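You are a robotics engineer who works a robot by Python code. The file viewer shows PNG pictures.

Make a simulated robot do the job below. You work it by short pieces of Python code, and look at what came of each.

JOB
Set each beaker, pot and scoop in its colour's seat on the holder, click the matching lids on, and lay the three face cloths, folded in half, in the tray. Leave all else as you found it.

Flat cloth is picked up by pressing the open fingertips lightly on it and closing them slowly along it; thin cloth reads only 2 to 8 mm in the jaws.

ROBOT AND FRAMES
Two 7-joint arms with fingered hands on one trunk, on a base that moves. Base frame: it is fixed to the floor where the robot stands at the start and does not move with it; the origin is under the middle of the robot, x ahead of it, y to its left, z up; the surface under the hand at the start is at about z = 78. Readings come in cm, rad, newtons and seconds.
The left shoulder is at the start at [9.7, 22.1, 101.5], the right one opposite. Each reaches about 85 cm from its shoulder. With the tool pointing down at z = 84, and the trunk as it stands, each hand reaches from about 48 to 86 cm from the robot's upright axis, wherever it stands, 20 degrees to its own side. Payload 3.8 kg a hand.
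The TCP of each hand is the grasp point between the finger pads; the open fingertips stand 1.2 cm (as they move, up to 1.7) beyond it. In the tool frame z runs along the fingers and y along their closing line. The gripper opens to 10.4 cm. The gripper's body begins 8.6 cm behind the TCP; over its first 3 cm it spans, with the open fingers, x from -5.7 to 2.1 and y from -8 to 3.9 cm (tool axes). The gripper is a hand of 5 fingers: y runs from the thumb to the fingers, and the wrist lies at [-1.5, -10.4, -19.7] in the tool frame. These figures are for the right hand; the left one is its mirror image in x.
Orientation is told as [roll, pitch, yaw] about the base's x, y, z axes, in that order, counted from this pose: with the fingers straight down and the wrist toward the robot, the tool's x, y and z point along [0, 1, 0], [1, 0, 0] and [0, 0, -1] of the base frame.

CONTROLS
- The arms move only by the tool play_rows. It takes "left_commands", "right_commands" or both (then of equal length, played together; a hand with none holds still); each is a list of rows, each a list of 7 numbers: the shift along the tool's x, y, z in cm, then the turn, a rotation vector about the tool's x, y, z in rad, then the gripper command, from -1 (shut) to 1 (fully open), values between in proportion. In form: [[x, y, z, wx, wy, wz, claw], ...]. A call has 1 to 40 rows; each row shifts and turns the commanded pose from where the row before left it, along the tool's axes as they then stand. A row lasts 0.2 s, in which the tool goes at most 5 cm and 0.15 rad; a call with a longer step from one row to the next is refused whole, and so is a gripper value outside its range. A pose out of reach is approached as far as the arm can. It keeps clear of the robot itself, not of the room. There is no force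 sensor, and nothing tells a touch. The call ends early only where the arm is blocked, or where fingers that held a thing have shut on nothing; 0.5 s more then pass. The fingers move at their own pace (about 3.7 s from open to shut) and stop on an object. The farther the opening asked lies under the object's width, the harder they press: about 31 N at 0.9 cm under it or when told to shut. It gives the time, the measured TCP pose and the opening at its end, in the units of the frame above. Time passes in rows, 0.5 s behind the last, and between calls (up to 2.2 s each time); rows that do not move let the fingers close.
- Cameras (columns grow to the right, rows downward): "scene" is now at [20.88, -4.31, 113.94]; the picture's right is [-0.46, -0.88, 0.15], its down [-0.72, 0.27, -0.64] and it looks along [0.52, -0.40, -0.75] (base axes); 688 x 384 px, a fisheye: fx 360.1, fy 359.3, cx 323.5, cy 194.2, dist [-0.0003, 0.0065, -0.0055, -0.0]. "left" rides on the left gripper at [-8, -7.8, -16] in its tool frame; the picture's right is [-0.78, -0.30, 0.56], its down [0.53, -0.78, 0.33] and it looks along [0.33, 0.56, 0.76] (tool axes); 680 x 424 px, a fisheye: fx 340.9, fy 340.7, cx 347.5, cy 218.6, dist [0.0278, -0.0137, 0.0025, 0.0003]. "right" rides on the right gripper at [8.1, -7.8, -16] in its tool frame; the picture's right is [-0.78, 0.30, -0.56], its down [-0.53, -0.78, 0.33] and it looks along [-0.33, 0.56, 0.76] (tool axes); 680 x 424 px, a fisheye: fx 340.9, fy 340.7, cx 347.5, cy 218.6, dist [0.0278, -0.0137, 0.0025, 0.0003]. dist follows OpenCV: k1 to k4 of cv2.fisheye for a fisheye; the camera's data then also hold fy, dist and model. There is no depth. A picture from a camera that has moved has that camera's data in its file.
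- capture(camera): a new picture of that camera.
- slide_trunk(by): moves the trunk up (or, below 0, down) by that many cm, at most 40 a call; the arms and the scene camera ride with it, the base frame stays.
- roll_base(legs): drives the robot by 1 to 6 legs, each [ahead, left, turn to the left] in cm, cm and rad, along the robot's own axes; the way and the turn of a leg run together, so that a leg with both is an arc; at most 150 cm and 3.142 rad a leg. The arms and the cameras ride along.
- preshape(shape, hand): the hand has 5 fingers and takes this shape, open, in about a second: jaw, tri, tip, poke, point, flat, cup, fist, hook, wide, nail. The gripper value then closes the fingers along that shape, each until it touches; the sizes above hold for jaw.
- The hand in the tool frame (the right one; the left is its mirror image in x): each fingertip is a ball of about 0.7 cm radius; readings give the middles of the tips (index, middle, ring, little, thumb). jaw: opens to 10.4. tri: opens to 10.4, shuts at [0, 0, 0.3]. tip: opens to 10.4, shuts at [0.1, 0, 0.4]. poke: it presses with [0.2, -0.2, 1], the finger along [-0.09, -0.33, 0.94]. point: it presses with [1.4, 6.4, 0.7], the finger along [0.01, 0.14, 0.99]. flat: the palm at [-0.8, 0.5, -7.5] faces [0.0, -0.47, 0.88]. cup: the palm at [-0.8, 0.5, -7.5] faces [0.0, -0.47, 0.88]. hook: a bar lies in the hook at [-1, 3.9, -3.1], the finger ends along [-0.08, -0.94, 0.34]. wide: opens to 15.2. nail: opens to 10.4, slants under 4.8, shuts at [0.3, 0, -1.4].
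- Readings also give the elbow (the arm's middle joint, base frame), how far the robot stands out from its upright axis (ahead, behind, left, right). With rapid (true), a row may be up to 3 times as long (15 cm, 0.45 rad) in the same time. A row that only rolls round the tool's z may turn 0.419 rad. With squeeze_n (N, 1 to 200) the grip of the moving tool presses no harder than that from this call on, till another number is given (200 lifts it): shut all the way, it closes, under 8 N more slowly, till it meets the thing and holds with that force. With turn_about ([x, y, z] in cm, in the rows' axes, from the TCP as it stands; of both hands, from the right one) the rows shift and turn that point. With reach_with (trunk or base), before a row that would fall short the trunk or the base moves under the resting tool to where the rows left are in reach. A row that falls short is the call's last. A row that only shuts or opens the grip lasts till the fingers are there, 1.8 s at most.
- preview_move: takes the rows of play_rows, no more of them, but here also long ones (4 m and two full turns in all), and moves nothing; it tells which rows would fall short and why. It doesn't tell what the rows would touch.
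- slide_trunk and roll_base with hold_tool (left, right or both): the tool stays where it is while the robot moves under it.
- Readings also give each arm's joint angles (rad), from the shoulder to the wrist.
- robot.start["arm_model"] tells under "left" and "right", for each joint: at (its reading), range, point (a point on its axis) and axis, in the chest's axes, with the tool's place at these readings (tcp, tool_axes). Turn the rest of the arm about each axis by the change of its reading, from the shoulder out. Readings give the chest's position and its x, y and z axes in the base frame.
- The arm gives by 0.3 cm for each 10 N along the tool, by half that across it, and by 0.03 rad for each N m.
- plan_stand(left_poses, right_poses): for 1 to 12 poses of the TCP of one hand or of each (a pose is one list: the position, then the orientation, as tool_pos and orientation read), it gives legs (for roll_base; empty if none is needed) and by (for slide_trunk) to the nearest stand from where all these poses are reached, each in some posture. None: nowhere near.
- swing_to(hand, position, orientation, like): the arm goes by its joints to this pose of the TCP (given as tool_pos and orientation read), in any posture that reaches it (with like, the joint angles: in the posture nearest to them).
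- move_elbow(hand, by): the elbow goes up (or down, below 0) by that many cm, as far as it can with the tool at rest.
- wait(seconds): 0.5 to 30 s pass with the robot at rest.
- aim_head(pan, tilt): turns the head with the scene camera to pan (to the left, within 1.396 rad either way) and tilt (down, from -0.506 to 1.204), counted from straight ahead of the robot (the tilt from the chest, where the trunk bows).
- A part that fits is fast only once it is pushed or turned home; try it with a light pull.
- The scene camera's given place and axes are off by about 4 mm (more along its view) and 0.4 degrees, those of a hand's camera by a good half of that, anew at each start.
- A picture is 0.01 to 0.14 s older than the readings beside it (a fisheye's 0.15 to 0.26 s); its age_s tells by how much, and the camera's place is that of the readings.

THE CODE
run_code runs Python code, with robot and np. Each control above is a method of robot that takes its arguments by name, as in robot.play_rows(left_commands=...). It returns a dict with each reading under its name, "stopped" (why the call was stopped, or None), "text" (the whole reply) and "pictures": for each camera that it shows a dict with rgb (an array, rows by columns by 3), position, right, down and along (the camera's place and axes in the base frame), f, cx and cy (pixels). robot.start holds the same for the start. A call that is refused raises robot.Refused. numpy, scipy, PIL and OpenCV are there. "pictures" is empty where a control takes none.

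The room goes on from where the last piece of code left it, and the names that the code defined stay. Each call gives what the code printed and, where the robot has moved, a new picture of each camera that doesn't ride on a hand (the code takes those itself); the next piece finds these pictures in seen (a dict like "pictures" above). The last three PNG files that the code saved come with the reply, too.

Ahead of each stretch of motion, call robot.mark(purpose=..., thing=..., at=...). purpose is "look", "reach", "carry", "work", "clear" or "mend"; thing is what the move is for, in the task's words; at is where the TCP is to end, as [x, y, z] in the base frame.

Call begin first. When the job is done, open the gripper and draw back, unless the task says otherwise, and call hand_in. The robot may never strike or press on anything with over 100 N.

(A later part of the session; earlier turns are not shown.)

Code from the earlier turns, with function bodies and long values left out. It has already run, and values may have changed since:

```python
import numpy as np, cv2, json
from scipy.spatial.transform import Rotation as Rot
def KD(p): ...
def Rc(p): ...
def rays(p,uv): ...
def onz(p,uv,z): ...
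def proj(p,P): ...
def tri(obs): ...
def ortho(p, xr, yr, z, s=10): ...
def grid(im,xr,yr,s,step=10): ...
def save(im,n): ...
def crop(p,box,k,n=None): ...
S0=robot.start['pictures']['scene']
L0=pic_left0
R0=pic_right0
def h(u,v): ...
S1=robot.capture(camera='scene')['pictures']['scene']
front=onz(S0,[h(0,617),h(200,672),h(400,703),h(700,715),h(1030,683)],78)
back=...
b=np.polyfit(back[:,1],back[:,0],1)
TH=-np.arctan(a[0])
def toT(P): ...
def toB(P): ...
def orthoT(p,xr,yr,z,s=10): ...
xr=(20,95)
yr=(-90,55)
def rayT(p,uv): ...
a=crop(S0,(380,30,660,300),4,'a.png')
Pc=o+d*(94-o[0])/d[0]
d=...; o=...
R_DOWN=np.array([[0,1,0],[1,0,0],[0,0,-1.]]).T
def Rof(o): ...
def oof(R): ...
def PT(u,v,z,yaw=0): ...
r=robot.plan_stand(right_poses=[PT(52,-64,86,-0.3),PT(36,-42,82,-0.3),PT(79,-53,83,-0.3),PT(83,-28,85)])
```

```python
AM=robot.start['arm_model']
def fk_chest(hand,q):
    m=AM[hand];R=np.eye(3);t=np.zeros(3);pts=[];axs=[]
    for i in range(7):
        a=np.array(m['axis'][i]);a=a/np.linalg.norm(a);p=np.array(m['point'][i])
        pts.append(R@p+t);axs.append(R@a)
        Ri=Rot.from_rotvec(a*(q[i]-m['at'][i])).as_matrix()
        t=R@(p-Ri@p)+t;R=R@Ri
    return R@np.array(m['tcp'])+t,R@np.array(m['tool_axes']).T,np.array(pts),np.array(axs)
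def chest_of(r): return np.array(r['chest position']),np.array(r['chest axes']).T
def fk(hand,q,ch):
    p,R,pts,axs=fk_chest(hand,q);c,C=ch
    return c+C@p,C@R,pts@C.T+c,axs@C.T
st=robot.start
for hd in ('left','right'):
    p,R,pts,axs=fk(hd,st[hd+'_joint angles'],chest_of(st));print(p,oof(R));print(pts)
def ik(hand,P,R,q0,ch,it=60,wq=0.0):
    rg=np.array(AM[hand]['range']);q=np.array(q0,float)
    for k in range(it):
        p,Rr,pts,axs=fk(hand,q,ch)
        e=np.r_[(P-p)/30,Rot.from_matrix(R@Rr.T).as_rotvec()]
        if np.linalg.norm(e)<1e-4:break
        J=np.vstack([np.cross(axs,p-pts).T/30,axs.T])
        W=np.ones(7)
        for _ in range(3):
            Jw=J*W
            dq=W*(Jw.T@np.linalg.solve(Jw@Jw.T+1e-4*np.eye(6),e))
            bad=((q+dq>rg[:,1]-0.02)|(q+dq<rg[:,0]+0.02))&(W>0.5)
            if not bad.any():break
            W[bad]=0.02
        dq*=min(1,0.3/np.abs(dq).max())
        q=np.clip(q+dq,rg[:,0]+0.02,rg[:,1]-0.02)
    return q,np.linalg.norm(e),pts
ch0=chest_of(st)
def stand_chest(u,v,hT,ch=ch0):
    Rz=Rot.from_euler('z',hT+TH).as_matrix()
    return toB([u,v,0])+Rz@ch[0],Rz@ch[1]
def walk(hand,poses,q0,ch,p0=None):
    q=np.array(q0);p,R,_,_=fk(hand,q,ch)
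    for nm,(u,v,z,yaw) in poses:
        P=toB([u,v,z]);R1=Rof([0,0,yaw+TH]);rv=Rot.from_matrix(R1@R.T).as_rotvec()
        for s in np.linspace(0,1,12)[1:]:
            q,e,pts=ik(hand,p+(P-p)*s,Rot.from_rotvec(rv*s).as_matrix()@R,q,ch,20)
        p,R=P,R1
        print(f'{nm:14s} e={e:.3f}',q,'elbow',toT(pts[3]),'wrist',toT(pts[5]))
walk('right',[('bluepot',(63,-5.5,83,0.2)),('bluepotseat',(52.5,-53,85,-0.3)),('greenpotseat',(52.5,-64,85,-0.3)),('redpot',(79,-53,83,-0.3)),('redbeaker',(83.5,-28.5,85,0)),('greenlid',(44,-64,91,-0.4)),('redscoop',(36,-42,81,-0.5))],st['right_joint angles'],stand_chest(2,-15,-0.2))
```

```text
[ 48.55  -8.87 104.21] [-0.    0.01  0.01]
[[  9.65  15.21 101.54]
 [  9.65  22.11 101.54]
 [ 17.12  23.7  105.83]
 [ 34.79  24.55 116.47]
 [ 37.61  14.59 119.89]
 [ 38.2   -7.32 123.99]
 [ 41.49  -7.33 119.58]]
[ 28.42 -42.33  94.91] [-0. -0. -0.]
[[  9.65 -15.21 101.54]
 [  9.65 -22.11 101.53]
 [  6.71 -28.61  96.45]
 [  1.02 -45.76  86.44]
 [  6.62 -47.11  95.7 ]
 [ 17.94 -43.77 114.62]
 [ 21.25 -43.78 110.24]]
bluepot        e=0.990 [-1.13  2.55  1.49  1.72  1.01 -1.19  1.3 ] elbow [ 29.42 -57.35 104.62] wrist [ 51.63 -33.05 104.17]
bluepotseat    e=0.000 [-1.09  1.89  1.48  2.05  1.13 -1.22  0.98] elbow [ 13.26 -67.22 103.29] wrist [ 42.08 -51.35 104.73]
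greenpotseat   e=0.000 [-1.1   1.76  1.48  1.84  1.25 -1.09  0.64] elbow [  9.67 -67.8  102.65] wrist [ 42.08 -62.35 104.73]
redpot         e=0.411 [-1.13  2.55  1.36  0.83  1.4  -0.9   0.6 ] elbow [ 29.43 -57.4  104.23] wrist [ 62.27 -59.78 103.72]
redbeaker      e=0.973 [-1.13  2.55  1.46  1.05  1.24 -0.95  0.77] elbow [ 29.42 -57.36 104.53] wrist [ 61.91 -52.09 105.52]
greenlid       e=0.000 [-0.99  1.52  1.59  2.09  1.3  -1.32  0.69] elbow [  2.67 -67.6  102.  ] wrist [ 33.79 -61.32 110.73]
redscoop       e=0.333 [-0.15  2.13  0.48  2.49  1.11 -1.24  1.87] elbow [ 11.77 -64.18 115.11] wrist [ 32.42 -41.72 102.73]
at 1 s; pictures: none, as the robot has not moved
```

```python
rng=np.random.default_rng(0)
def sols(hand,P,R,ch,n=40):
    rg=np.array(AM[hand]['range']);out=[]
    for i in range(n):
        q0=rng.uniform(rg[:,0],rg[:,1])*0.7+0.3*rg.mean(1)
        q,e,pts=ik(hand,P,R,q0,ch,50)
        if e<2e-3: out.append((q,toT(pts[3]),min((q-rg[:,0]).min(),(rg[:,1]-q).min())))
    return out
def show(hand,pose,ch,n=30):
    u,v,z,yaw=pose
    s=sols(hand,toB([u,v,z]),Rof([0,0,yaw+TH]),ch,n)
    s.sort(key=lambda a:(np.sign(a[0][5]),a[1][2]))
    print(pose,len(s))
    for q,e,m in s[::max(1,len(s)//7)]: print('   ',q,e,round(m,2))
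for dz,pitch in [(0,0.31),(18,0.15)]:
    ch=(np.array([5.86 if dz==0 else 4,0,102.73+dz]),Rot.from_euler('y',pitch).as_matrix())
    print('---- dz',dz)
    c=stand_chest(2,-15,-0.2,ch)
    for pose in [(52.5,-64,85,-0.3),(36,-42,82,-0.5),(63,-5.5,83,0.3)]: show('right',pose,c)
```

```text
---- dz 0
(52.5, -64, 85, -0.3) 23
    [ 1.01  0.04  0.45  1.84 -0.04 -1.88 -0.38] [ 26.94 -45.25  81.  ] 0.13
    [ 0.91  1.09 -0.28  1.84  0.96 -1.44  0.46] [ 12.11 -65.69  91.5 ] 0.57
    [ 1.3   1.32 -0.83  1.84  1.14 -1.23  0.58] [ 10.23 -67.56  98.17] 0.68
    [ 2.25  1.37 -1.89  1.84  1.28 -1.06  0.65] [  9.61 -67.73 103.73] 0.68
    [-0.13  2.05  0.28  1.84  1.52 -0.74  0.72] [ 10.39 -65.32 113.15] 0.52
    [-0.05  2.39 -0.02  1.84  1.86 -0.42  0.65] [ 13.26 -60.11 120.49] 0.17
    [ 1.33 -0.38  0.86  1.84  2.57  1.74  2.3 ] [ 33.16 -35.07  88.57] 0.03
    [-0.05  2.41 -0.02  1.84 -1.27  0.41 -2.5 ] [ 13.39 -59.89 120.7 ] 0.16
(36, -42, 82, -0.5) 0
(63, -5.5, 83, 0.3) 23
    [ 1.28 -0.38 -0.77  1.2   0.21 -1.52  0.44] [ 32.1  -30.61  88.45] 0.02
    [ 1.31 -0.35 -0.81  1.2   0.26 -1.51  0.47] [ 32.55 -31.36  88.89] 0.05
    [ 1.37 -0.3  -0.89  1.2   0.36 -1.49  0.54] [ 33.38 -32.76  89.92] 0.1
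    [ 1.42 -0.27 -0.96  1.2   0.44 -1.47  0.59] [ 33.96 -33.74  90.84] 0.13
    [ 1.44 -0.25 -0.99  1.2   0.48 -1.46  0.61] [ 34.23 -34.19  91.32] 0.15
    [ 1.5  -0.22 -1.06  1.2   0.56 -1.43  0.66] [ 34.76 -35.1   92.45] 0.18
    [ 1.98 -0.12 -1.66  1.2   1.19 -1.09  0.95] [ 36.29 -38.07 104.24] 0.29
    [ 1.75 -0.13 -1.38  1.2  -2.23  1.27 -2.3 ] [ 36.25 -37.78  98.5 ] 0.27
---- dz 18
(52.5, -64, 85, -0.3) 27
    [ 0.47  0.15  0.34  1.65  0.19 -1.37 -0.24] [ 15.79 -45.81  93.78] 0.55
    [ 0.41  0.41  0.14  1.65  0.38 -1.3  -0.  ] [ 12.38 -51.86  95.12] 0.7
    [ 0.79 -0.32  0.86  1.65 -0.25 -1.36 -0.76] [ 24.94 -34.92  98.53] 0.08
    [ 0.45  0.88 -0.28  1.65  0.69 -1.09  0.38] [  9.24 -61.35 102.49] 0.87
    [ 0.54  1.01 -0.48  1.65  0.76 -1.    0.5 ] [  9.18 -63.49 105.7 ] 0.87
    [ 0.81  1.17 -0.89  1.65  0.86 -0.87  0.65] [  9.84 -65.62 110.58] 0.87
    [ 1.3   1.24 -1.5   1.65  0.94 -0.74  0.8 ] [ 11.2  -66.6  115.35] 0.87
    [-0.82  2.53  0.03  1.65  0.35 -0.15  2.26] [ 22.98 -58.9  131.32] 0.04
    [ 1.15  1.23 -1.32  1.65 -2.22  0.77 -2.38] [ 10.77 -66.44 114.1 ] 0.62
(36, -42, 82, -0.5) 23
    [-0.35 -0.03 -0.14  2.42 -0.33 -1.32  0.37] [ -5.48 -34.82  93.1 ] 0.1
    [-0.36 -0.1  -0.13  2.42 -0.35 -1.3   0.3 ] [ -5.23 -32.61  93.37] 0.1
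    [-0.38 -0.32 -0.08  2.42 -0.39 -1.23  0.11] [ -3.95 -26.82  94.78] 0.08
    [ 0.03  0.91 -0.59  2.42  0.01 -1.47  1.26] [  1.18 -59.78 100.68] 0.1
    [ 0.85  1.18 -1.43  2.42  0.19 -1.43  1.7 ] [  9.26 -65.42 109.79] 0.1
    [-0.34  0.05 -0.16  2.42  2.83  1.34 -2.71] [ -5.61 -36.95  92.97] 0.03
    [ 1.64  1.08 -2.24  2.42 -2.84  1.35 -1.14] [ 15.69 -65.54 117.03] 0.02
    [ 1.68  1.07 -2.28  2.42 -2.83  1.35 -1.12] [ 16.12 -65.42 117.52] 0.03
(63, -5.5, 83, 0.3) 20
    [ 0.9  -0.38 -0.8   0.9   0.06 -1.07  0.41] [ 26.91 -29.49 102.23] 0.02
    [ 0.9  -0.38 -0.8   0.9   0.06 -1.07  0.41] [ 26.91 -29.49 102.23] 0.02
    [ 0.94 -0.35 -0.88  0.9   0.13 -1.07  0.46] [ 27.57 -30.37 102.64] 0.05
    [ 0.98 -0.31 -0.98  0.9   0.22 -1.06  0.52] [ 28.34 -31.31 103.24] 0.09
    [ 1.04 -0.28 -1.08  0.9   0.31 -1.04  0.58] [ 29.13 -32.17 104.02] 0.12
    [ 1.17 -0.23 -1.32  0.9   0.52 -0.99  0.71] [ 30.88 -33.71 106.34] 0.17
    [ 1.23 -0.22 -1.41  0.9   0.6  -0.97  0.76] [ 31.47 -34.08 107.36] 0.18
    [ 1.29 -0.21 -1.51  0.9   0.69 -0.93  0.82] [ 32.1  -34.37 108.64] 0.19
    [ 1.41 -0.22 -1.72  0.9   0.87 -0.86  0.92] [ 33.11 -34.43 111.31] 0.18
    [ 1.68 -0.32 -2.19  0.9   1.3  -0.64  1.08] [ 33.96 -32.21 117.26] 0.08
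at 1 s; pictures: none, as the robot has not moved
```

```python
ST=dict(robot.start)
def upd(r):
    global ST
    ST.update({k:v for k,v in r.items() if k!='pictures'})
    if r.get('stopped'): print('STOPPED:',r['stopped'])
    return r
def pose(hd): return np.array(ST[hd+'_tool_pos'],float),Rof(ST[hd+'_orientation'])
def rep(*hds):
    x,y,hh=ST['robot x, y, heading']
    print('t',ST['time_s'],'base T',toT([x,y,0])[:2],round(hh-TH,3),'chest z',ST['chest position'][2],'out',ST['stands out'])
    for hd in hds or ('left','right'):
        o=np.array(ST[hd+'_orientation']);
        print(hd,'T',toT(ST[hd+'_tool_pos']),'rpy %.3f %.3f %.3f'%(o[0],o[1],o[2]-TH),'gap',ST[hd+'_finger_gap'],'elbow',toT(ST[hd+'_elbow']),'q',np.array(ST[hd+'_joint angles']))
def cap(c):
    r=robot.capture(camera=c); p=r['pictures'][c]
    if c!='scene': p['tool']=pose(c)
    return p
robot.mark(purpose="reach",thing="green and blue pots",at=list(toB([63,10.5,95])))
r=upd(robot.slide_trunk(by=13));print(r['text'])
r=upd(robot.aim_head(pan=-0.45,tilt=0.8))
rep()
S2=cap('scene');L2=cap('left');R2=cap('right')
crop(S2,(0,0,688,384),2,'a.png');crop(L2,(0,0,680,424),2,'b.png');crop(R2,(0,0,680,424),2,'c.png');
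```

```text
time_s: 3.6
left_tool_pos: [48.66, -8.92, 116.97]
left_orientation: [-0.005, 0.009, 0.003]
left_finger_gap: 10.36
left_shape: jaw
left_fingertips: [[-0.61, 5.77, 0.37], [1.1, 5.87, 0.29], [2.8, 5.98, 0.05], [4.31, 5.7, -1.93], [0.08, -5.81, 0.22]]
left_joint angles: [1.798, 0.054, -1.08, 1.513, 0.972, -1.927, 1.216]
left_elbow: [33.51, 21.08, 120.91]
right_tool_pos: [28.5, -42.35, 107.75]
right_orientation: [-0.007, -0.002, 0.001]
right_finger_gap: 10.36
right_shape: jaw
right_fingertips: [[0.64, 5.87, 0.34], [-1.12, 5.86, 0.37], [-2.82, 5.95, -0.01], [-4.28, 5.71, -1.86], [0.08, -5.82, 0.16]]
right_joint angles: [-0.089, 0.826, 1.157, 2.417, 1.351, -2.007, 0.145]
right_elbow: [1.89, -45.38, 98.82]
trunk travel left (down, up): [-24.1, 21.5]
robot x, y, heading: [-0.04, 0.08, 0.004]
stands out: [56.0, 32.0, 30.0, 52.0]
chest position: [0.6, -0.03, 116.93]
chest axes: [[0.9924, 0.0001, -0.1227], [-0.0001, 1.0, 0.0002], [0.1227, -0.0002, 0.9924]]
head pan, tilt: [-1.201, 0.501]
t 5.1 base T [-0.07  0.05] 0.451 chest z 116.92 out [56.0, 32.0, 30.0, 52.0]
left T [ 47.64  12.92 117.11] rpy -0.005 0.007 0.450 gap 10.36 elbow [ 21.1   33.51 121.  ] q [ 1.8   0.05 -1.08  1.51  0.97 -1.93  1.22]
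right T [ 43.92 -25.91 107.84] rpy -0.008 -0.002 0.448 gap 10.36 elbow [ 21.45 -40.17  98.79] q [-0.09  0.83  1.16  2.42  1.35 -2.01  0.15]
at 5 s; pictures: scene, a.png, b.png, c.png
```

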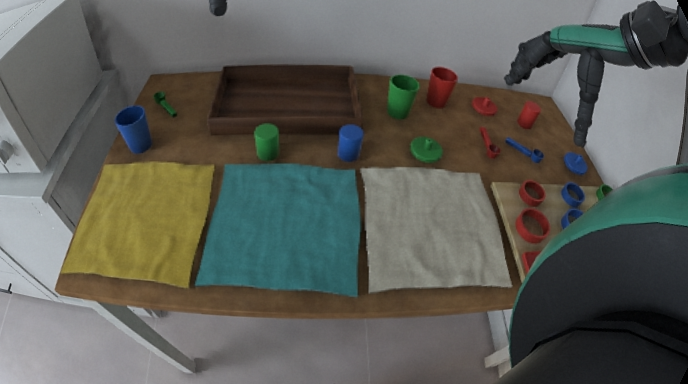

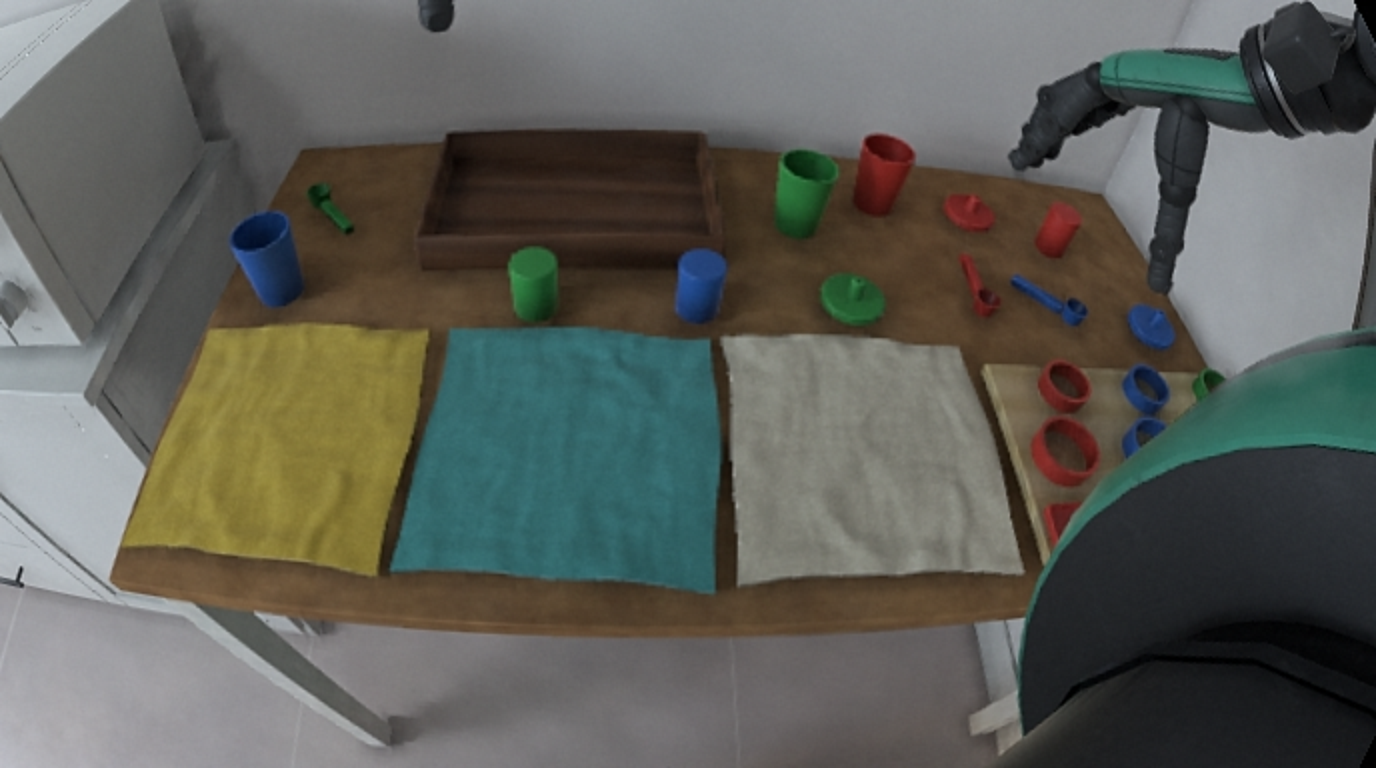

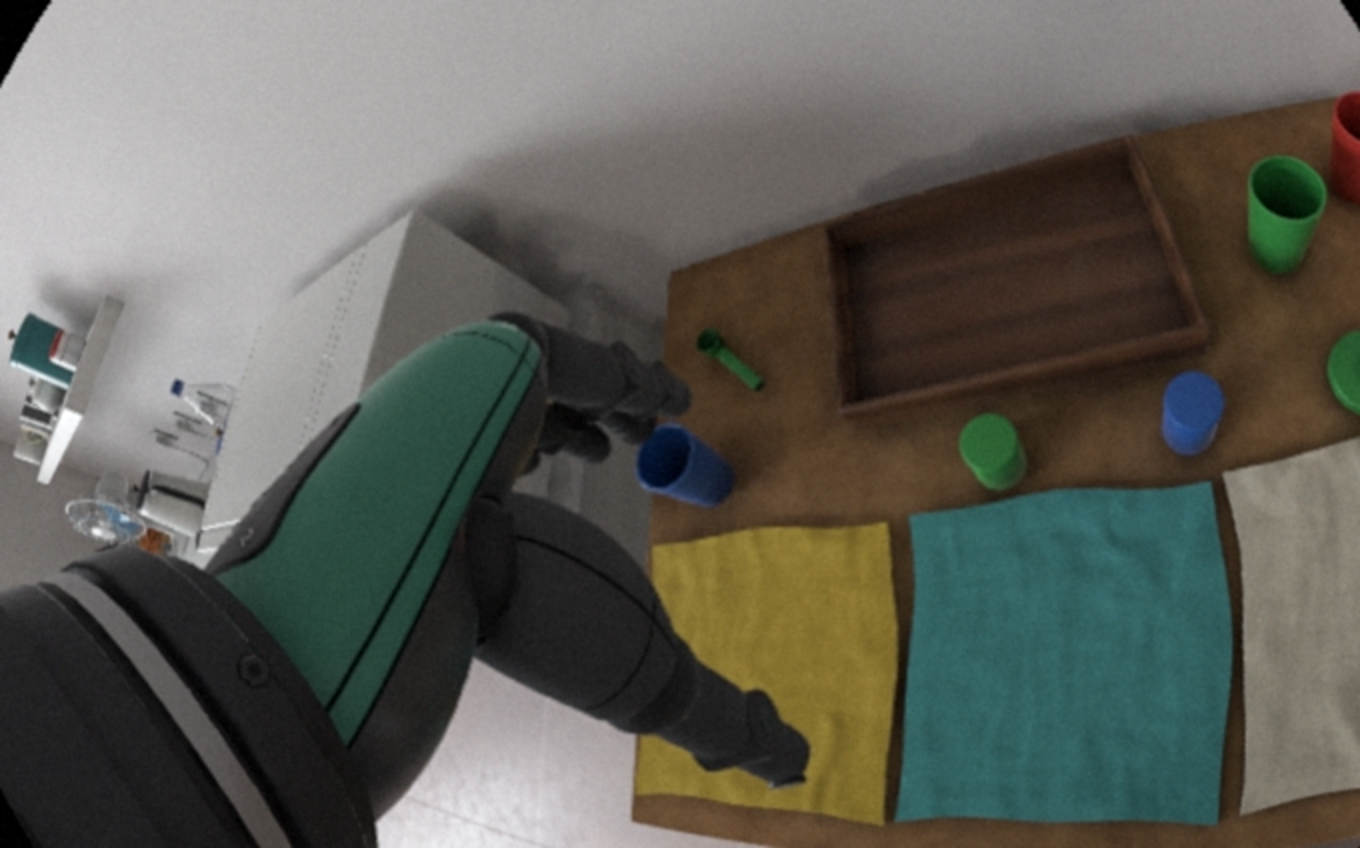

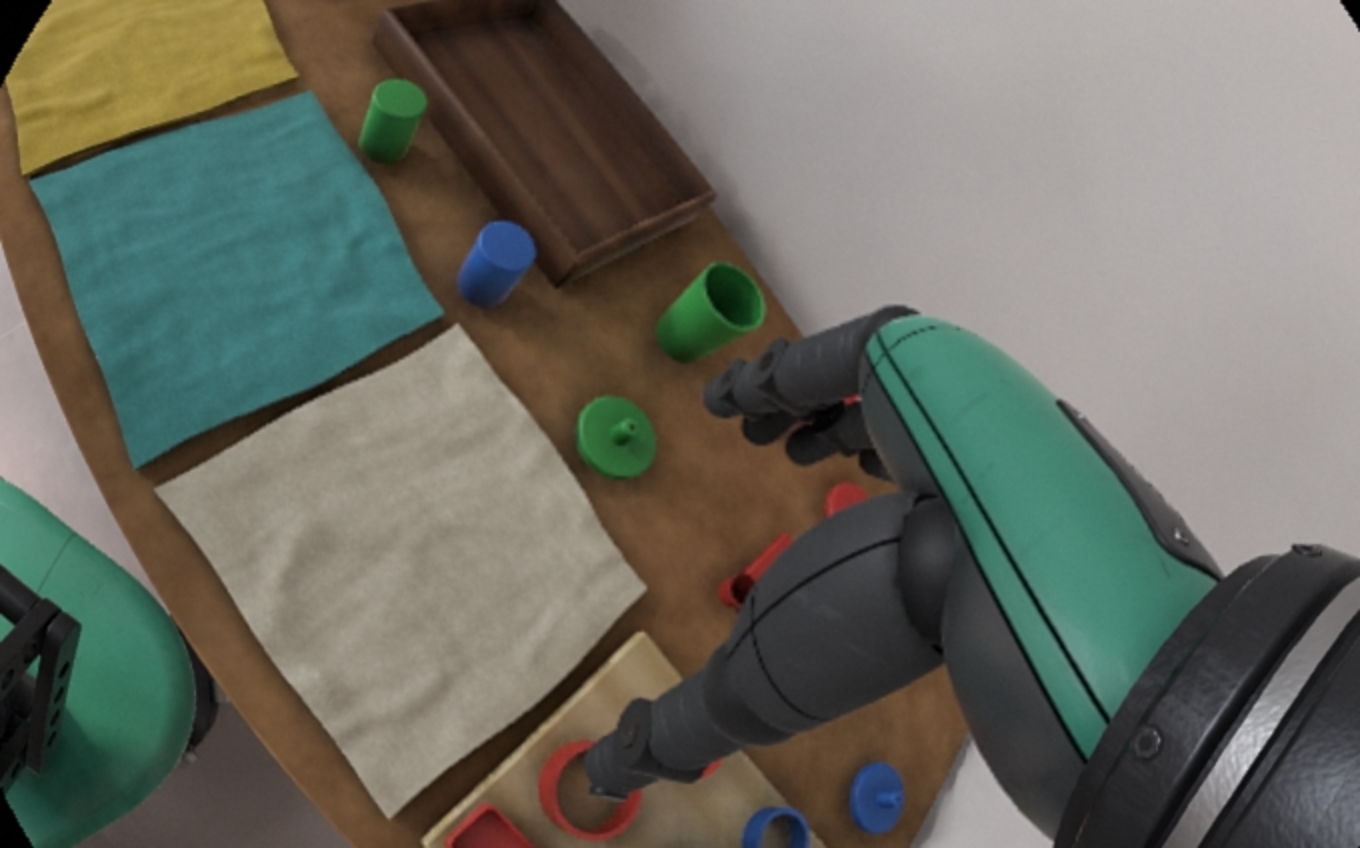

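```python
from scipy.optimize import least_squares
def colmap(rgb,col):
    f=cv2.GaussianBlur(rgb.astype(np.float32),(0,0),0.6);R,G,B=f[...,0],f[...,1],f[...,2];s=R+G+B+25
    if col=='blue': return (B-R)/s-0.12
    if col=='green': return (G-R)/s-0.10
    if col=='red': return (R-G)/s-0.265
def contour(p,col,seedT,rad=45,K=4):
    c=proj(p,toB(seedT));H,W=p['rgb'].shape[:2]
    x0,y0,x1,y1=int(max(0,c[0]-rad)),int(max(0,c[1]-rad)),int(min(W,c[0]+rad)),int(min(H,c[1]+rad))
    m=cv2.resize(colmap(p['rgb'],col)[y0:y1,x0:x1],None,fx=K,fy=K,interpolation=cv2.INTER_CUBIC)>0
    cs,_=cv2.findContours(m.astype(np.uint8),cv2.RETR_EXTERNAL,cv2.CHAIN_APPROX_NONE)
    cc=((c[0]-x0+0.5)*K,(c[1]-y0+0.5)*K)
    cs=[k for k in cs if len(k)>30]
    k=max(cs,key=lambda k:cv2.pointPolygonTest(k,cc,True))[:,0,:]
    pts=(k+0.5)/K-0.5+[x0,y0]
    ok=(pts[:,0]>x0+1)&(pts[:,0]<x1-2)&(pts[:,1]>y0+1)&(pts[:,1]<y1-2)
    return pts[ok][::3]
ang=np.linspace(0,2*np.pi,48,endpoint=False)
def circ(u,v,z,r): return np.stack([u+r*np.cos(ang),v+r*np.sin(ang),np.full(len(ang),z)],1)
def sdist(poly,pts):
    a=poly;b=np.roll(poly,-1,0);d=b-a;n=np.stack([d[:,1],-d[:,0]],1);n/=np.linalg.norm(n,axis=1)[:,None]+1e-9
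    if ((poly.mean(0)-a)*n).sum(1).mean()>0:n=-n
    return ((pts[:,None,:]-a[None])*n[None]).sum(2).max(1)
from scipy.spatial import ConvexHull
def sil(p,PT_):
    uv=proj(p,toB(PT_));return uv[ConvexHull(uv).vertices]
def fitfr(pics,col,x0,free,rad=45,verbose=True):
    # x=(u,v,z0,z1,r0,r1)
    x0=np.array(x0,float);C=[contour(p,col,[x0[0],x0[1],(x0[2]+x0[3])/2],rad) for p in pics]
    def res(y):
        x=x0.copy();x[free]=y;P=np.vstack([circ(x[0],x[1],x[2],x[4]),circ(x[0],x[1],x[3],x[5])])
        return np.concatenate([sdist(sil(p,P),c) for p,c in zip(pics,C)])
    s=least_squares(res,x0[free],loss='soft_l1',f_scale=1.0,diff_step=1e-4);s=least_squares(res,s.x,loss='cauchy',f_scale=0.5,diff_step=1e-4)
    x=x0.copy();x[free]=s.x
    if verbose:print(col,x,'med res %.2f'%np.median(np.abs(s.fun)))
    return x
def overlay(p,PTs,box,k,name=None,col=(255,255,0)):
    im=crop(p,box,k)
    for P in PTs:
        uv=(proj(p,toB(np.atleast_2d(P)))-box[:2]+0.5)*k-0.5
        for a in uv: cv2.circle(im,(int(round(a[0])),int(round(a[1]))),1,col,-1)
    if name:save(im,name)
    return im
A=[0,1,2,3,4,5]
for nm,col,x0,pics in [('bluepot','blue',[63,-5.5,78,84,2.1,2.1],[S0,S1,S2,L0,L2,R0,R2]),('greenpot','green',[63,10.5,78,84,2.1,2.1],[S0,S2,L0,L2,R2]),
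   ('greenbk','green',[77.5,-17.5,78,86.5,2.3,3.2],[S0,S1,S2,L0,L2,R0,R2]),('bluebk','blue',[65,39,78,86.5,2.3,3.2],[S0,S2,L2]),('redbk','red',[83.5,-28.5,78,86.5,2.3,3.2],[S0,S1,S2])]:
    print(nm);fitfr(pics,col,x0,A)
    for p in pics: fitfr([p],col,x0,[0,1,3,4,5])
print('legs',toT(onz(S2,[h(385,742),h(975,735),h(1000,750)],0)))
for nm,obs in dict(fr=[(S2,h(717,236)),(L2,h(1205,326)),(R2,h(573,262))],fl=[(S2,h(418,236)),(L2,h(838,410)),(R2,h(385,12))],br=[(S2,h(706,133)),(L2,h(1131,138)),(R2,h(714,195))],bl=[(S2,h(447,133)),(L2,h(826,222))]).items():
    X,e=tri(obs);print('tray',nm,toT(X),e)
```

```text
bluepot
blue [62.97 -5.37 78.13 83.96  1.94  2.34] med res 0.63
blue [63.1  -5.39 78.   83.95  1.94  2.31] med res 0.16
blue [63.55 -5.31 78.   83.95  1.92  2.35] med res 0.18
blue [63.05 -5.34 78.   83.86  1.99  2.33] med res 0.15
blue [62.95 -5.71 78.   84.12  1.86  2.27] med res 0.22
blue [63.12 -5.85 78.   84.06  1.88  2.28] med res 0.17
blue [63.11 -5.36 78.   83.79  1.96  2.31] med res 0.19
blue [63.12 -5.17 78.   83.79  1.98  2.28] med res 0.25
greenpot
green [62.12 10.44 78.45 84.18  1.98  2.3 ] med res 0.52
green [62.62 10.5  78.   83.89  2.03  2.31] med res 0.14
green [62.56 10.57 78.   83.78  2.05  2.32] med res 0.13
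green [62.44 10.2  78.   83.66  2.11  2.25] med res 0.18
green [62.73 10.18 78.   83.19  2.17  2.26] med res 0.25
green [62.29 10.89 78.   83.72  1.99  2.21] med res 0.17
greenbk
green [ 77.45 -17.65  78.33  86.7    2.35   3.24] med res 0.68
green [ 77.76 -17.74  78.    86.35   2.4    3.26] med res 0.16
green [ 78.36 -17.71  78.    86.35   2.42   3.29] med res 0.16
green [ 77.55 -17.58  78.    86.34   2.39   3.24] med res 0.16
green [ 77.84 -18.    78.    86.45   2.38   3.28] med res 0.19
green [ 78.01 -18.13  78.    86.53   2.35   3.26] med res 0.27
green [ 77.94 -17.64  78.    86.35   2.43   3.27] med res 0.25
green [ 77.8  -17.39  78.    86.39   2.36   3.28] med res 0.26
bluebk
blue [64.48 38.96 78.18 86.52  2.46  3.25] med res 0.30
blue [64.74 39.14 78.   86.42  2.46  3.31] med res 0.13
blue [64.5  39.1  78.   86.34  2.39  3.31] med res 0.15
blue [64.33 38.63 78.   86.2   2.32  3.17] med res 0.15
redbk
red [ 81.78 -27.86  78.94  86.97   2.27   2.92] med res 0.32
red [ 83.15 -28.62  78.    86.24   2.3    3.01] med res 0.14
red [ 83.88 -28.7   78.    86.21   2.38   2.99] med res 0.09
red [ 83.1  -28.52  78.    86.11   2.33   3.03] med res 0.12
legs [[ 31.75  42.02   0.  ]
 [ 32.25 -67.13   0.  ]
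 [ 28.47 -72.17   0.  ]]
tray fr [69.47 -7.95 82.03] [array([2.5, 0.5]), array([-3.1,  2.4]), array([ 2.2, -1. ])]
tray fl [67.47 22.97 82.57] [array([-0. ,  0.9]), array([-0. ,  1.3]), array([ 1.9, -1. ])]
tray br [88.93 -7.3  82.77] [array([-0.5, -0.8]), array([-0.1,  1.6]), array([1. , 0.7])]
tray bl [89.99 24.62 80.99] [array([0.9, 0.2]), array([-1.1,  0.1])]
at 5 s; pictures: none, as the robot has not moved
```

```python
robot.mark(purpose="reach",thing="green and blue pots",at=list(toB([62.5,10.5,82.7])))
upd(robot.preshape(shape='tri',hand='left'));upd(robot.preshape(shape='tri',hand='right'))
print(ST['left_fingertips'],ST['right_fingertips'],ST['right_finger_gap'])
ch=chest_of(ST)
for yaw in (-0.4,-0.2,0.1): show('right',(63,-5.4,82.7,yaw),ch)
show('left',(62.5,10.5,82.7,0.6),ch)
```

```text
[[-0.8, 5.78, 0.3], [0.91, 5.91, 0.4], [2.47, -0.7, -5.47], [3.68, -0.81, -6.22], [0.03, -6.08, 0.21]] [[0.88, 5.78, 0.28], [-0.86, 5.84, 0.33], [-2.49, -0.74, -5.35], [-3.59, -0.86, -5.77], [0.08, -5.82, 0.16]] 10.2
(63, -5.4, 82.7, -0.4) 22
    [ 0.43  0.02  0.08  1.75 -0.44 -1.57  0.66] [ 24.5  -13.58  89.56] 0.42
    [ 0.44  0.31 -0.14  1.75 -0.18 -1.65  0.91] [ 27.75 -20.71  90.87] 0.36
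    [ 0.5   0.52 -0.33  1.75  0.03 -1.66  1.11] [ 30.45 -25.19  93.51] 0.35
    [ 0.77  0.86 -0.8   1.75  0.39 -1.59  1.46] [ 35.33 -30.6  101.25] 0.42
    [-1.01  2.42  0.55  1.75  1.06 -1.02  2.09] [ 41.18 -24.81 123.89] 0.14
    [ 0.79  0.87 -0.82  1.75 -2.74  1.58 -1.67] [ 35.49 -30.72 101.57] 0.12
    [ 1.22  1.   -1.39  1.75 -2.51  1.45 -1.45] [ 38.4  -31.67 108.67] 0.35
    [-0.98  2.47  0.49  1.75 -2.05  0.98 -1.02] [ 41.12 -23.75 124.92] 0.09
(63, -5.4, 82.7, -0.2) 24
    [ 0.4   0.05  0.1   1.8  -0.29 -1.51  0.48] [ 24.11 -15.08  89.2 ] 0.46
    [ 0.39  0.24 -0.03  1.8  -0.15 -1.54  0.64] [ 25.93 -19.71  89.87] 0.46
    [ 0.4   0.37 -0.12  1.8  -0.04 -1.55  0.76] [ 27.36 -22.75  90.96] 0.45
    [ 0.53  0.74 -0.47  1.8   0.27 -1.51  1.11] [ 31.99 -30.    96.95] 0.49
    [ 1.15  1.06 -1.32  1.8   0.62 -1.32  1.51] [ 37.31 -33.39 108.49] 0.68
    [-1.    2.34  0.55  1.8   0.95 -0.93  1.94] [ 40.6  -27.21 123.42] 0.15
    [ 0.67  0.89 -0.69  1.8  -2.74  1.46 -1.89] [ 34.01 -32.02 100.67] 0.12
    [ 1.54  1.07 -1.78  1.8  -2.41  1.22 -1.5 ] [ 38.8  -32.74 113.25] 0.45
(63, -5.4, 82.7, 0.1) 30
    [ 0.38  0.03  0.2   1.82 -0.1  -1.44  0.12] [ 23.53 -15.01  88.99] 0.44
    [ 0.44 -0.17  0.34  1.82 -0.24 -1.41 -0.07] [22.4  -9.56 89.76] 0.24
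    [ 0.53 -0.36  0.51  1.82 -0.38 -1.35 -0.26] [21.78 -4.16 91.9 ] 0.04
    [ 0.48  0.84 -0.43  1.82  0.44 -1.31  0.85] [ 31.39 -32.65  98.25] 0.69
    [ 0.72  1.04 -0.79  1.82  0.57 -1.21  1.05] [ 33.99 -34.96 103.83] 0.69
    [ 0.95  1.12 -1.09  1.82  0.64 -1.14  1.16] [ 35.35 -35.47 107.27] 0.69
    [-0.93  2.28  0.46  1.82  0.86 -0.7   1.73] [ 39.72 -29.03 124.08] 0.22
    [-0.84  2.45  0.27  1.82 -2.29  0.58 -1.23] [ 39.9  -25.36 127.23] 0.11
(62.5, 10.5, 82.7, 0.6) 0
at 7 s; pictures: scene
```

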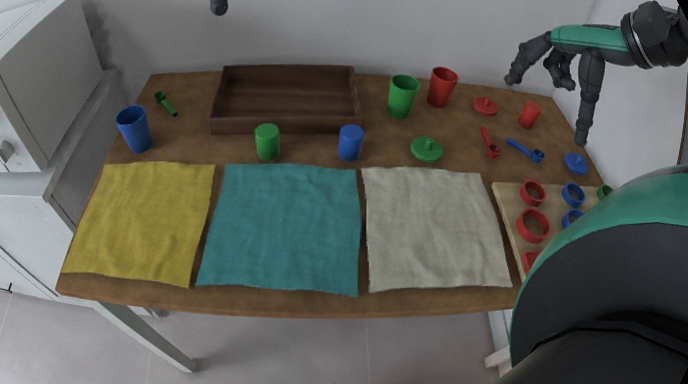

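```python
print('base outline',onz(R2,[h(0,480),h(100,560),h(170,620),h(195,700),h(170,780),h(60,845)],22))
print('wheel',onz(R2,[h(215,700),h(195,755)],5))
for z in (40,50,60,70): print('bracket',z,onz(R2,[h(80,625),h(40,770)],z).ravel())
CH13=(np.array([0.6,0,116.93]),Rot.from_euler('y',0.123).as_matrix())
def CH(dz):
    f=dz/13;return (np.array([5.86-5.26*f,0,102.73+14.2*f]),Rot.from_euler('y',0.31-0.187*f).as_matrix())
QN={'right':[0.6,0.6,-0.4,1.6,0.4,-1.3,0.6],'left':[0.6,0.6,-0.4,1.6,0.4,-1.3,0.6]}
def best(hand,pose_,c):
    u,v,z,yaw=pose_[:4];P=toB([u,v,z]);R=Rof([0,pose_[4] if len(pose_)>4 else 0,yaw+TH]);rg=np.array(AM[hand]['range']);b=None
    for q0 in ([0.6,0.6,-0.4,1.6,0.4,-1.3,0.6],[1.2,0.2,-1.1,1.4,0.7,-1.2,0.9],[0.5,0.2,0.2,1.6,0,-1.3,0],[0.8,1.1,-0.9,1.8,0.8,-1.1,0.8]):
        q,e,pts=ik(hand,P,R,q0,c,50)
        if e<2e-3:
            m=min((q-rg[:,0]).min(),(rg[:,1]-q).min())
            if b is None or m>b[0]: b=(m,q,toT(pts[3]))
    return b
def test(stand,dz,lst):
    c=stand_chest(*stand,CH(dz));print('stand',stand,dz)
    for hd,nm,ps in lst:
        b=best(hd,ps,c);print('  ',hd,nm,ps,'--' if b is None else f'margin {b[0]:.2f} q {b[1]} elbow {b[2]}')
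test((3,-3,0),13,[('left','gp',(62.5,10.5,82.7,0.0)),('left','gp',(62.5,10.5,82.7,0.4)),('right','bp',(63,-5.4,82.7,0.0)),('right','bp',(63,-5.4,82.7,-0.3))])
for s in [(8,-20,-0.7),(8,-16,-0.8),(5,-22,-0.6)]:
  test(s,13,[('left','gps',(52.5,-64,84,-0.9)),('left','bbs',(44,-53,87,-0.9)),('right','bps',(52.5,-53,84,-0.3)),('right','gss',(36,-63,82,0)),('right','rss',(36,-41,82,0))])
```

```text
base outline [[ 21.63  15.69  22.  ]
 [ 21.85  -4.32  22.  ]
 [ 20.71 -17.39  22.  ]
 [ 13.12 -25.6   22.  ]
 [  1.43 -27.17  22.  ]
 [-15.74 -16.77  22.  ]]
wheel [[ 13.61 -27.03   5.  ]
 [  4.03 -27.94   5.  ]]
bracket 40 [ 14.11 -11.37  40.    -2.87 -14.51  40.  ]
bracket 50 [ 14.88 -14.1   50.    -0.07 -16.86  50.  ]
bracket 60 [ 15.65 -16.82  60.     2.73 -19.21  60.  ]
bracket 70 [ 16.43 -19.55  70.     5.53 -21.56  70.  ]
stand (3, -3, 0) 13
   left gp (62.5, 10.5, 82.7, 0.0) margin 0.82 q [ 1.05  0.65 -1.12  1.61  0.57 -1.19  0.93] elbow [ 28.17  34.68 102.55]
   left gp (62.5, 10.5, 82.7, 0.4) margin 0.55 q [ 1.06  0.54 -1.14  1.56  0.42 -1.45  1.31] elbow [ 29.67  31.74 101.9 ]
   right bp (63, -5.4, 82.7, 0.0) margin 0.73 q [ 1.12  0.35 -1.21  1.44  0.48 -1.27  1.04] elbow [ 31.99 -32.62 102.07]
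   right bp (63, -5.4, 82.7, -0.3) margin 0.55 q [ 1.13  0.26 -1.21  1.37  0.38 -1.46  1.31] elbow [ 32.58 -29.9  101.91]
stand (8, -20, -0.7) 13
   left gps (52.5, -64, 84, -0.9) margin 0.54 q [ 1.21  0.14 -1.22  1.18  0.57 -1.15  0.83] elbow [ 46.84 -21.95 103.77]
   left bbs (44, -53, 87, -0.9) margin 0.54 q [ 1.09  0.44 -1.24  1.89  0.5  -1.46  1.08] elbow [ 49.99 -13.36 101.7 ]
   right bps (52.5, -53, 84, -0.3) margin 0.77 q [ 1.12  0.36 -1.23  1.57  0.61 -1.18  0.75] elbow [ 10.79 -61.45 101.95]
   right gss (36, -63, 82, 0) margin 0.59 q [ 0.48  0.73 -0.53  1.93  0.86 -1.16 -0.06] elbow [ -6.63 -60.53  96.02]
   right rss (36, -41, 82, 0) margin 0.26 q [ 0.37  0.46 -0.89  2.26  0.28 -1.39  0.39] elbow [ -3.33 -53.78  90.65]
stand (8, -16, -0.8) 13
   left gps (52.5, -64, 84, -0.9) margin 0.55 q [ 1.23  0.15 -1.2   1.07  0.57 -1.13  0.83] elbow [ 46.72 -21.96 104.41]
   left bbs (44, -53, 87, -0.9) margin 0.54 q [ 1.11  0.45 -1.22  1.82  0.5  -1.46  1.1 ] elbow [ 50.69 -13.57 102.09]
   right bps (52.5, -53, 84, -0.3) margin 0.66 q [ 1.16  0.26 -1.23  1.4   0.69 -1.1   0.6 ] elbow [  9.54 -56.33 102.72]
   right gss (36, -63, 82, 0) margin 0.79 q [ 0.64  0.62 -0.6   1.72  0.93 -1.17 -0.22] elbow [ -5.72 -55.82  96.16]
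   right rss (36, -41, 82, 0) margin 0.35 q [ 0.09  0.02 -0.55  2.16  0.15 -1.49 -0.22] elbow [ -3.04 -35.11  87.16]
stand (5, -22, -0.6) 13
   left gps (52.5, -64, 84, -0.9) margin 0.46 q [ 1.24  0.06 -1.23  1.06  0.62 -1.08  0.71] elbow [ 42.74 -22.26 104.45]
   left bbs (44, -53, 87, -0.9) margin 0.62 q [ 1.11  0.41 -1.24  1.83  0.54 -1.39  0.98] elbow [ 46.07 -12.14 101.95]
   right bps (52.5, -53, 84, -0.3) margin 0.79 q [ 1.12  0.39 -1.22  1.56  0.58 -1.2   0.82] elbow [ 11.48 -63.39 102.1 ]
   right gss (36, -63, 82, 0) margin 0.54 q [ 0.43  0.75 -0.49  1.97  0.8  -1.16  0.04] elbow [ -6.87 -63.65  96.04]
   right rss (36, -41, 82, 0) margin 0.28 q [ 0.4   0.44 -0.9   2.23  0.23 -1.42  0.48] elbow [ -2.06 -56.57  90.59]
at 7 s; pictures: none, as the robot has not moved
```

```python
from scipy.spatial.transform import Slerp
def RT(yaw,pitch=0,roll=0):
    # yaw in table frame; pitch>0 tips the fingers forward (about the hand's own side axis)
    return Rot.from_euler('z',yaw+TH).as_matrix()@Rot.from_euler('y',-pitch).as_matrix()@Rot.from_euler('x',roll).as_matrix()@R_DOWN
GAP={'left':10.4,'right':10.4}
def gcmd(gap): return float(np.clip(gap/5.2-1,-1,1))
def W(p,yaw=None,gap=None,v=4.0,r=4.0,R=None,pitch=0,roll=0):
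    return dict(p=toB(p),R=R if R is not None else (None if yaw is None else RT(yaw,pitch,roll)),gap=gap,v=v,r=r)
def traj(hd,wps,start=None,acc=1.1,wmax=0.135):
    p0,R0_=start or pose(hd)
    P=[p0];Rs=[R0_];G=[];V=[];Rad=[0];g=GAP[hd]
    for w in wps:
        P.append(w['p']);Rs.append(w['R'] if w['R'] is not None else Rs[-1]);g=w['gap'] if w['gap'] is not None else g;G.append(g);V.append(w['v']);Rad.append(w['r'])
    n=len(wps);P=np.array(P);sl=Slerp(np.arange(n+1),Rot.from_matrix(Rs))
    L=np.linalg.norm(np.diff(P,axis=0),axis=1)+1e-9
    ts=np.linspace(0,n,n*200+1);pts=np.array([np.interp(ts,np.arange(n+1),P[:,k]) for k in range(3)]).T
    for i in range(1,n):
        r_=min(Rad[i],L[i-1]*0.5,L[i]*0.5)
        if r_<=1e-3: continue
        ta,tb=i-r_/L[i-1],i+r_/L[i];A_=P[i]+(P[i-1]-P[i])*r_/L[i-1];B_=P[i]+(P[i+1]-P[i])*r_/L[i]
        m=(ts>ta)&(ts<tb);s=np.where(ts[m]<i,0.5*(ts[m]-ta)/(i-ta),0.5+0.5*(ts[m]-i)/(tb-i))[:,None]
        pts[m]=(1-s)**2*A_+2*s*(1-s)*P[i]+s**2*B_
    rs=sl(ts);dth=(rs[1:]*rs[:-1].inv()).magnitude();dp=np.linalg.norm(np.diff(pts,axis=0),axis=1)
    ds=np.maximum(np.maximum(dp,dth*4.0/wmax),1e-6);seg=np.minimum((ts[:-1]+1e-9).astype(int),n-1)
    vl=np.array(V)[seg]*np.where(dp>1e-9,np.clip(ds/np.maximum(dp,1e-9),1,1e3),1e3);vl=np.minimum(vl,np.maximum(4.0,np.array(V)[seg]*(dp>=ds-1e-9)))
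    vv=np.r_[0.35,np.minimum(vl[1:],vl[:-1]),0.25]
    for i in range(1,len(vv)): vv[i]=min(vv[i],np.sqrt(vv[i-1]**2+2*acc*ds[i-1]))
    for i in range(len(vv)-2,-1,-1): vv[i]=min(vv[i],np.sqrt(vv[i+1]**2+2*acc*ds[i]))
    T=np.r_[0,np.cumsum(ds/(0.5*(vv[1:]+vv[:-1])))];N=max(1,int(np.ceil(T[-1])))
    tk=np.interp(np.linspace(0,T[-1],N+1),T,ts)
    pk=np.array([np.interp(tk,ts,pts[:,k]) for k in range(3)]).T;Rk=sl(np.clip(tk,0,n)).as_matrix()
    gk=[G[min(n-1,int(max(0,t-1e-6)))] for t in tk[1:]]
    return pk,Rk,gk
def torows(pk,Rk,gk):
    return [list(map(float,np.r_[Rk[i].T@(pk[i+1]-pk[i]),Rot.from_matrix(Rk[i].T@Rk[i+1]).as_rotvec(),gcmd(gk[i])])) for i in range(len(gk))]
def play(rows,**kw):
    n=max(len(v) for v in rows.values())
    for hd in rows: rows[hd]=rows[hd]+[[0,0,0,0,0,0,rows[hd][-1][6]]]*(n-len(rows[hd]))
    k=int(np.ceil(n/40));m=int(np.ceil(n/k))
    for i in range(0,n,m):
        r=upd(robot.play_rows(**{hd+'_commands':v[i:i+m] for hd,v in rows.items()},**kw))
        for hd in rows: GAP[hd]=(rows[hd][min(n,i+m)-1][6]+1)*5.2
        if r.get('stopped'): print(r['text']);break
    return r
def go(left=None,right=None,pv=False,delay={},**kw):
    rows={}
    for hd,w in (('left',left),('right',right)):
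        if w: rows[hd]=[[0,0,0,0,0,0,gcmd(GAP[hd])]]*delay.get(hd,0)+torows(*traj(hd,w))
    if pv:
        for hd in rows:
            print(hd,len(rows[hd]),robot.preview_move(**{hd+'_commands':rows[hd][:40]})['text'])
        return
    r=play(rows,**kw)
    for hd,w in (('left',left),('right',right)):
        if w:
            e=toT(pose(hd)[0]-w[-1]['p'])
            if np.linalg.norm(e)>0.3: print('!! off',hd,e)
    return r
def grip(left=None,right=None,n=1,**kw):
    return play({hd:[[0,0,0,0,0,0,gcmd(g)]]*n for hd,g in (('left',left),('right',right)) if g is not None},**kw)
def leg_to(u,v,hT,frm=None):
    x,y,hh=frm or ST['robot x, y, heading'];d=Rot.from_euler('z',-hh).apply(toB([u,v,0])-[x,y,0])[:2];th=hT+TH-hh
    Vm=np.eye(2) if abs(th)<1e-4 else np.array([[np.sin(th),-(1-np.cos(th))],[1-np.cos(th),np.sin(th)]])/th
    a=np.linalg.solve(Vm,d);return [float(a[0]),float(a[1]),float(th)]
def drive(u,v,hT,**kw):
    t=ST['time_s'];l=leg_to(u,v,hT);r=upd(robot.roll_base(legs=[l],**kw));print('leg',np.array(l),'took',round(ST['time_s']-t,1));return r
def mark(purpose,thing,pT): robot.mark(purpose=purpose,thing=thing,at=[float(a) for a in toB(pT)])
# right hand now at T(44,-26): after the turn it is at about (31,-45), clear of the wall
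drive(3,-3,0);rep()
go(left=[W((62.5,11.2,92),0.3,7.6)],right=[W((63.1,-5.4,92),-0.25,7.6)],pv=True)
```

```text
leg [ 2.33 -3.7  -0.45] took 2.1
t 9.0 base T [ 2.64 -3.31] 0.007 chest z 116.91 out [56.0, 36.0, 36.0, 52.0]
left T [ 51.68 -11.99 117.1 ] rpy -0.005 0.007 0.006 gap 10.2 elbow [ 36.49  18.05 120.89] q [ 1.8   0.06 -1.08  1.51  0.97 -1.93  1.22]
right T [ 31.66 -45.54 107.87] rpy -0.007 -0.004 0.006 gap 10.2 elbow [  5.21 -48.61  98.92] q [-0.09  0.83  1.16  2.41  1.35 -2.01  0.14]
left 13 every row is in reach
left fingertips at the last pose, as now bent (base frame): [[66.8, -18.5, 91.7], [67.2, -16.8, 91.6], [60.9, -14.3, 97.5], [61.0, -13.0, 98.2], [55.3, -16.0, 91.8]]
right 17 right hand would fall short: row 12, 13, 14, 15, 16, 17 (row 12: the arm would meet the other arm; short by 2.3 cm and 0.017 rad; another posture of the arm reaches the last pose; with reach_with the robot looks for a place from which the rows are in reach)
right fingertips at the last pose, as now bent (base frame): [[59.6, -35.2, 91.7], [58.5, -36.6, 91.6], [52.4, -33.6, 97.5], [51.6, -34.5, 98.1], [50.0, -28.3, 91.8]]
at 9 s; pictures: scene
```

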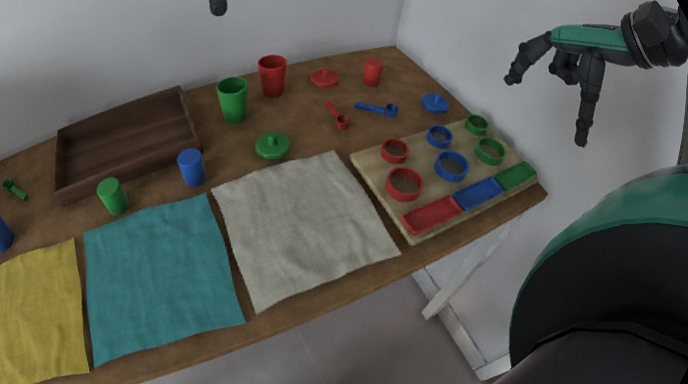

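```python
S3=cap('scene');L3=cap('left');R3=cap('right')
crop(S3,(320,80,560,260),5,'a.png')
xr=(28,62);yr=(-74,-32)
save(grid(orthoT(S3,xr,yr,81,25),xr,yr,25,5),'b.png')
crop(R3,(0,0,680,424),2,'c.png')
fitfr([S3],'blue',[63,-5.5,78,83.85,1.95,2.32],[0,1]);fitfr([S3],'green',[63,10.5,78,83.85,1.95,2.32],[0,1])
rows={hd:torows(*traj(hd,w)) for hd,w in (('left',[W((62.5,10.5,91),-0.6,7.0)]),('right',[W((63.1,-5.4,91),0.6,7.0)]))}
n=max(map(len,rows.values()));rows={k+'_commands':v+[[0,0,0,0,0,0,v[-1][6]]]*(n-len(v)) for k,v in rows.items()}
print(robot.preview_move(**rows)['text'])
```

```text
blue [63.42 -5.38 78.   83.85  1.95  2.32] med res 0.14
green [62.83 10.56 78.   83.85  1.95  2.32] med res 0.21
right hand would fall short: row 15, 16, 17 (row 15: joint 1, 2 at its end (1 is at the shoulder); short by 1.3 cm and 0.017 rad; another posture of the arm reaches the last pose; with reach_with the robot looks for a place from which the rows are in reach)
left fingertips at the last pose, as now bent (base frame): [[63.1, -22.9, 90.7], [64.6, -22.1, 90.6], [62.7, -15.6, 96.5], [63.7, -14.9, 97.2], [57.9, -12.3, 90.8]]
right fingertips at the last pose, as now bent (base frame): [[60.1, -30.4, 90.6], [60.5, -32.1, 90.5], [54.2, -34.7, 96.4], [54.3, -35.9, 97.0], [48.6, -33.0, 90.8]]
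at 9 s; pictures: scene, a.png, b.png, c.png
```

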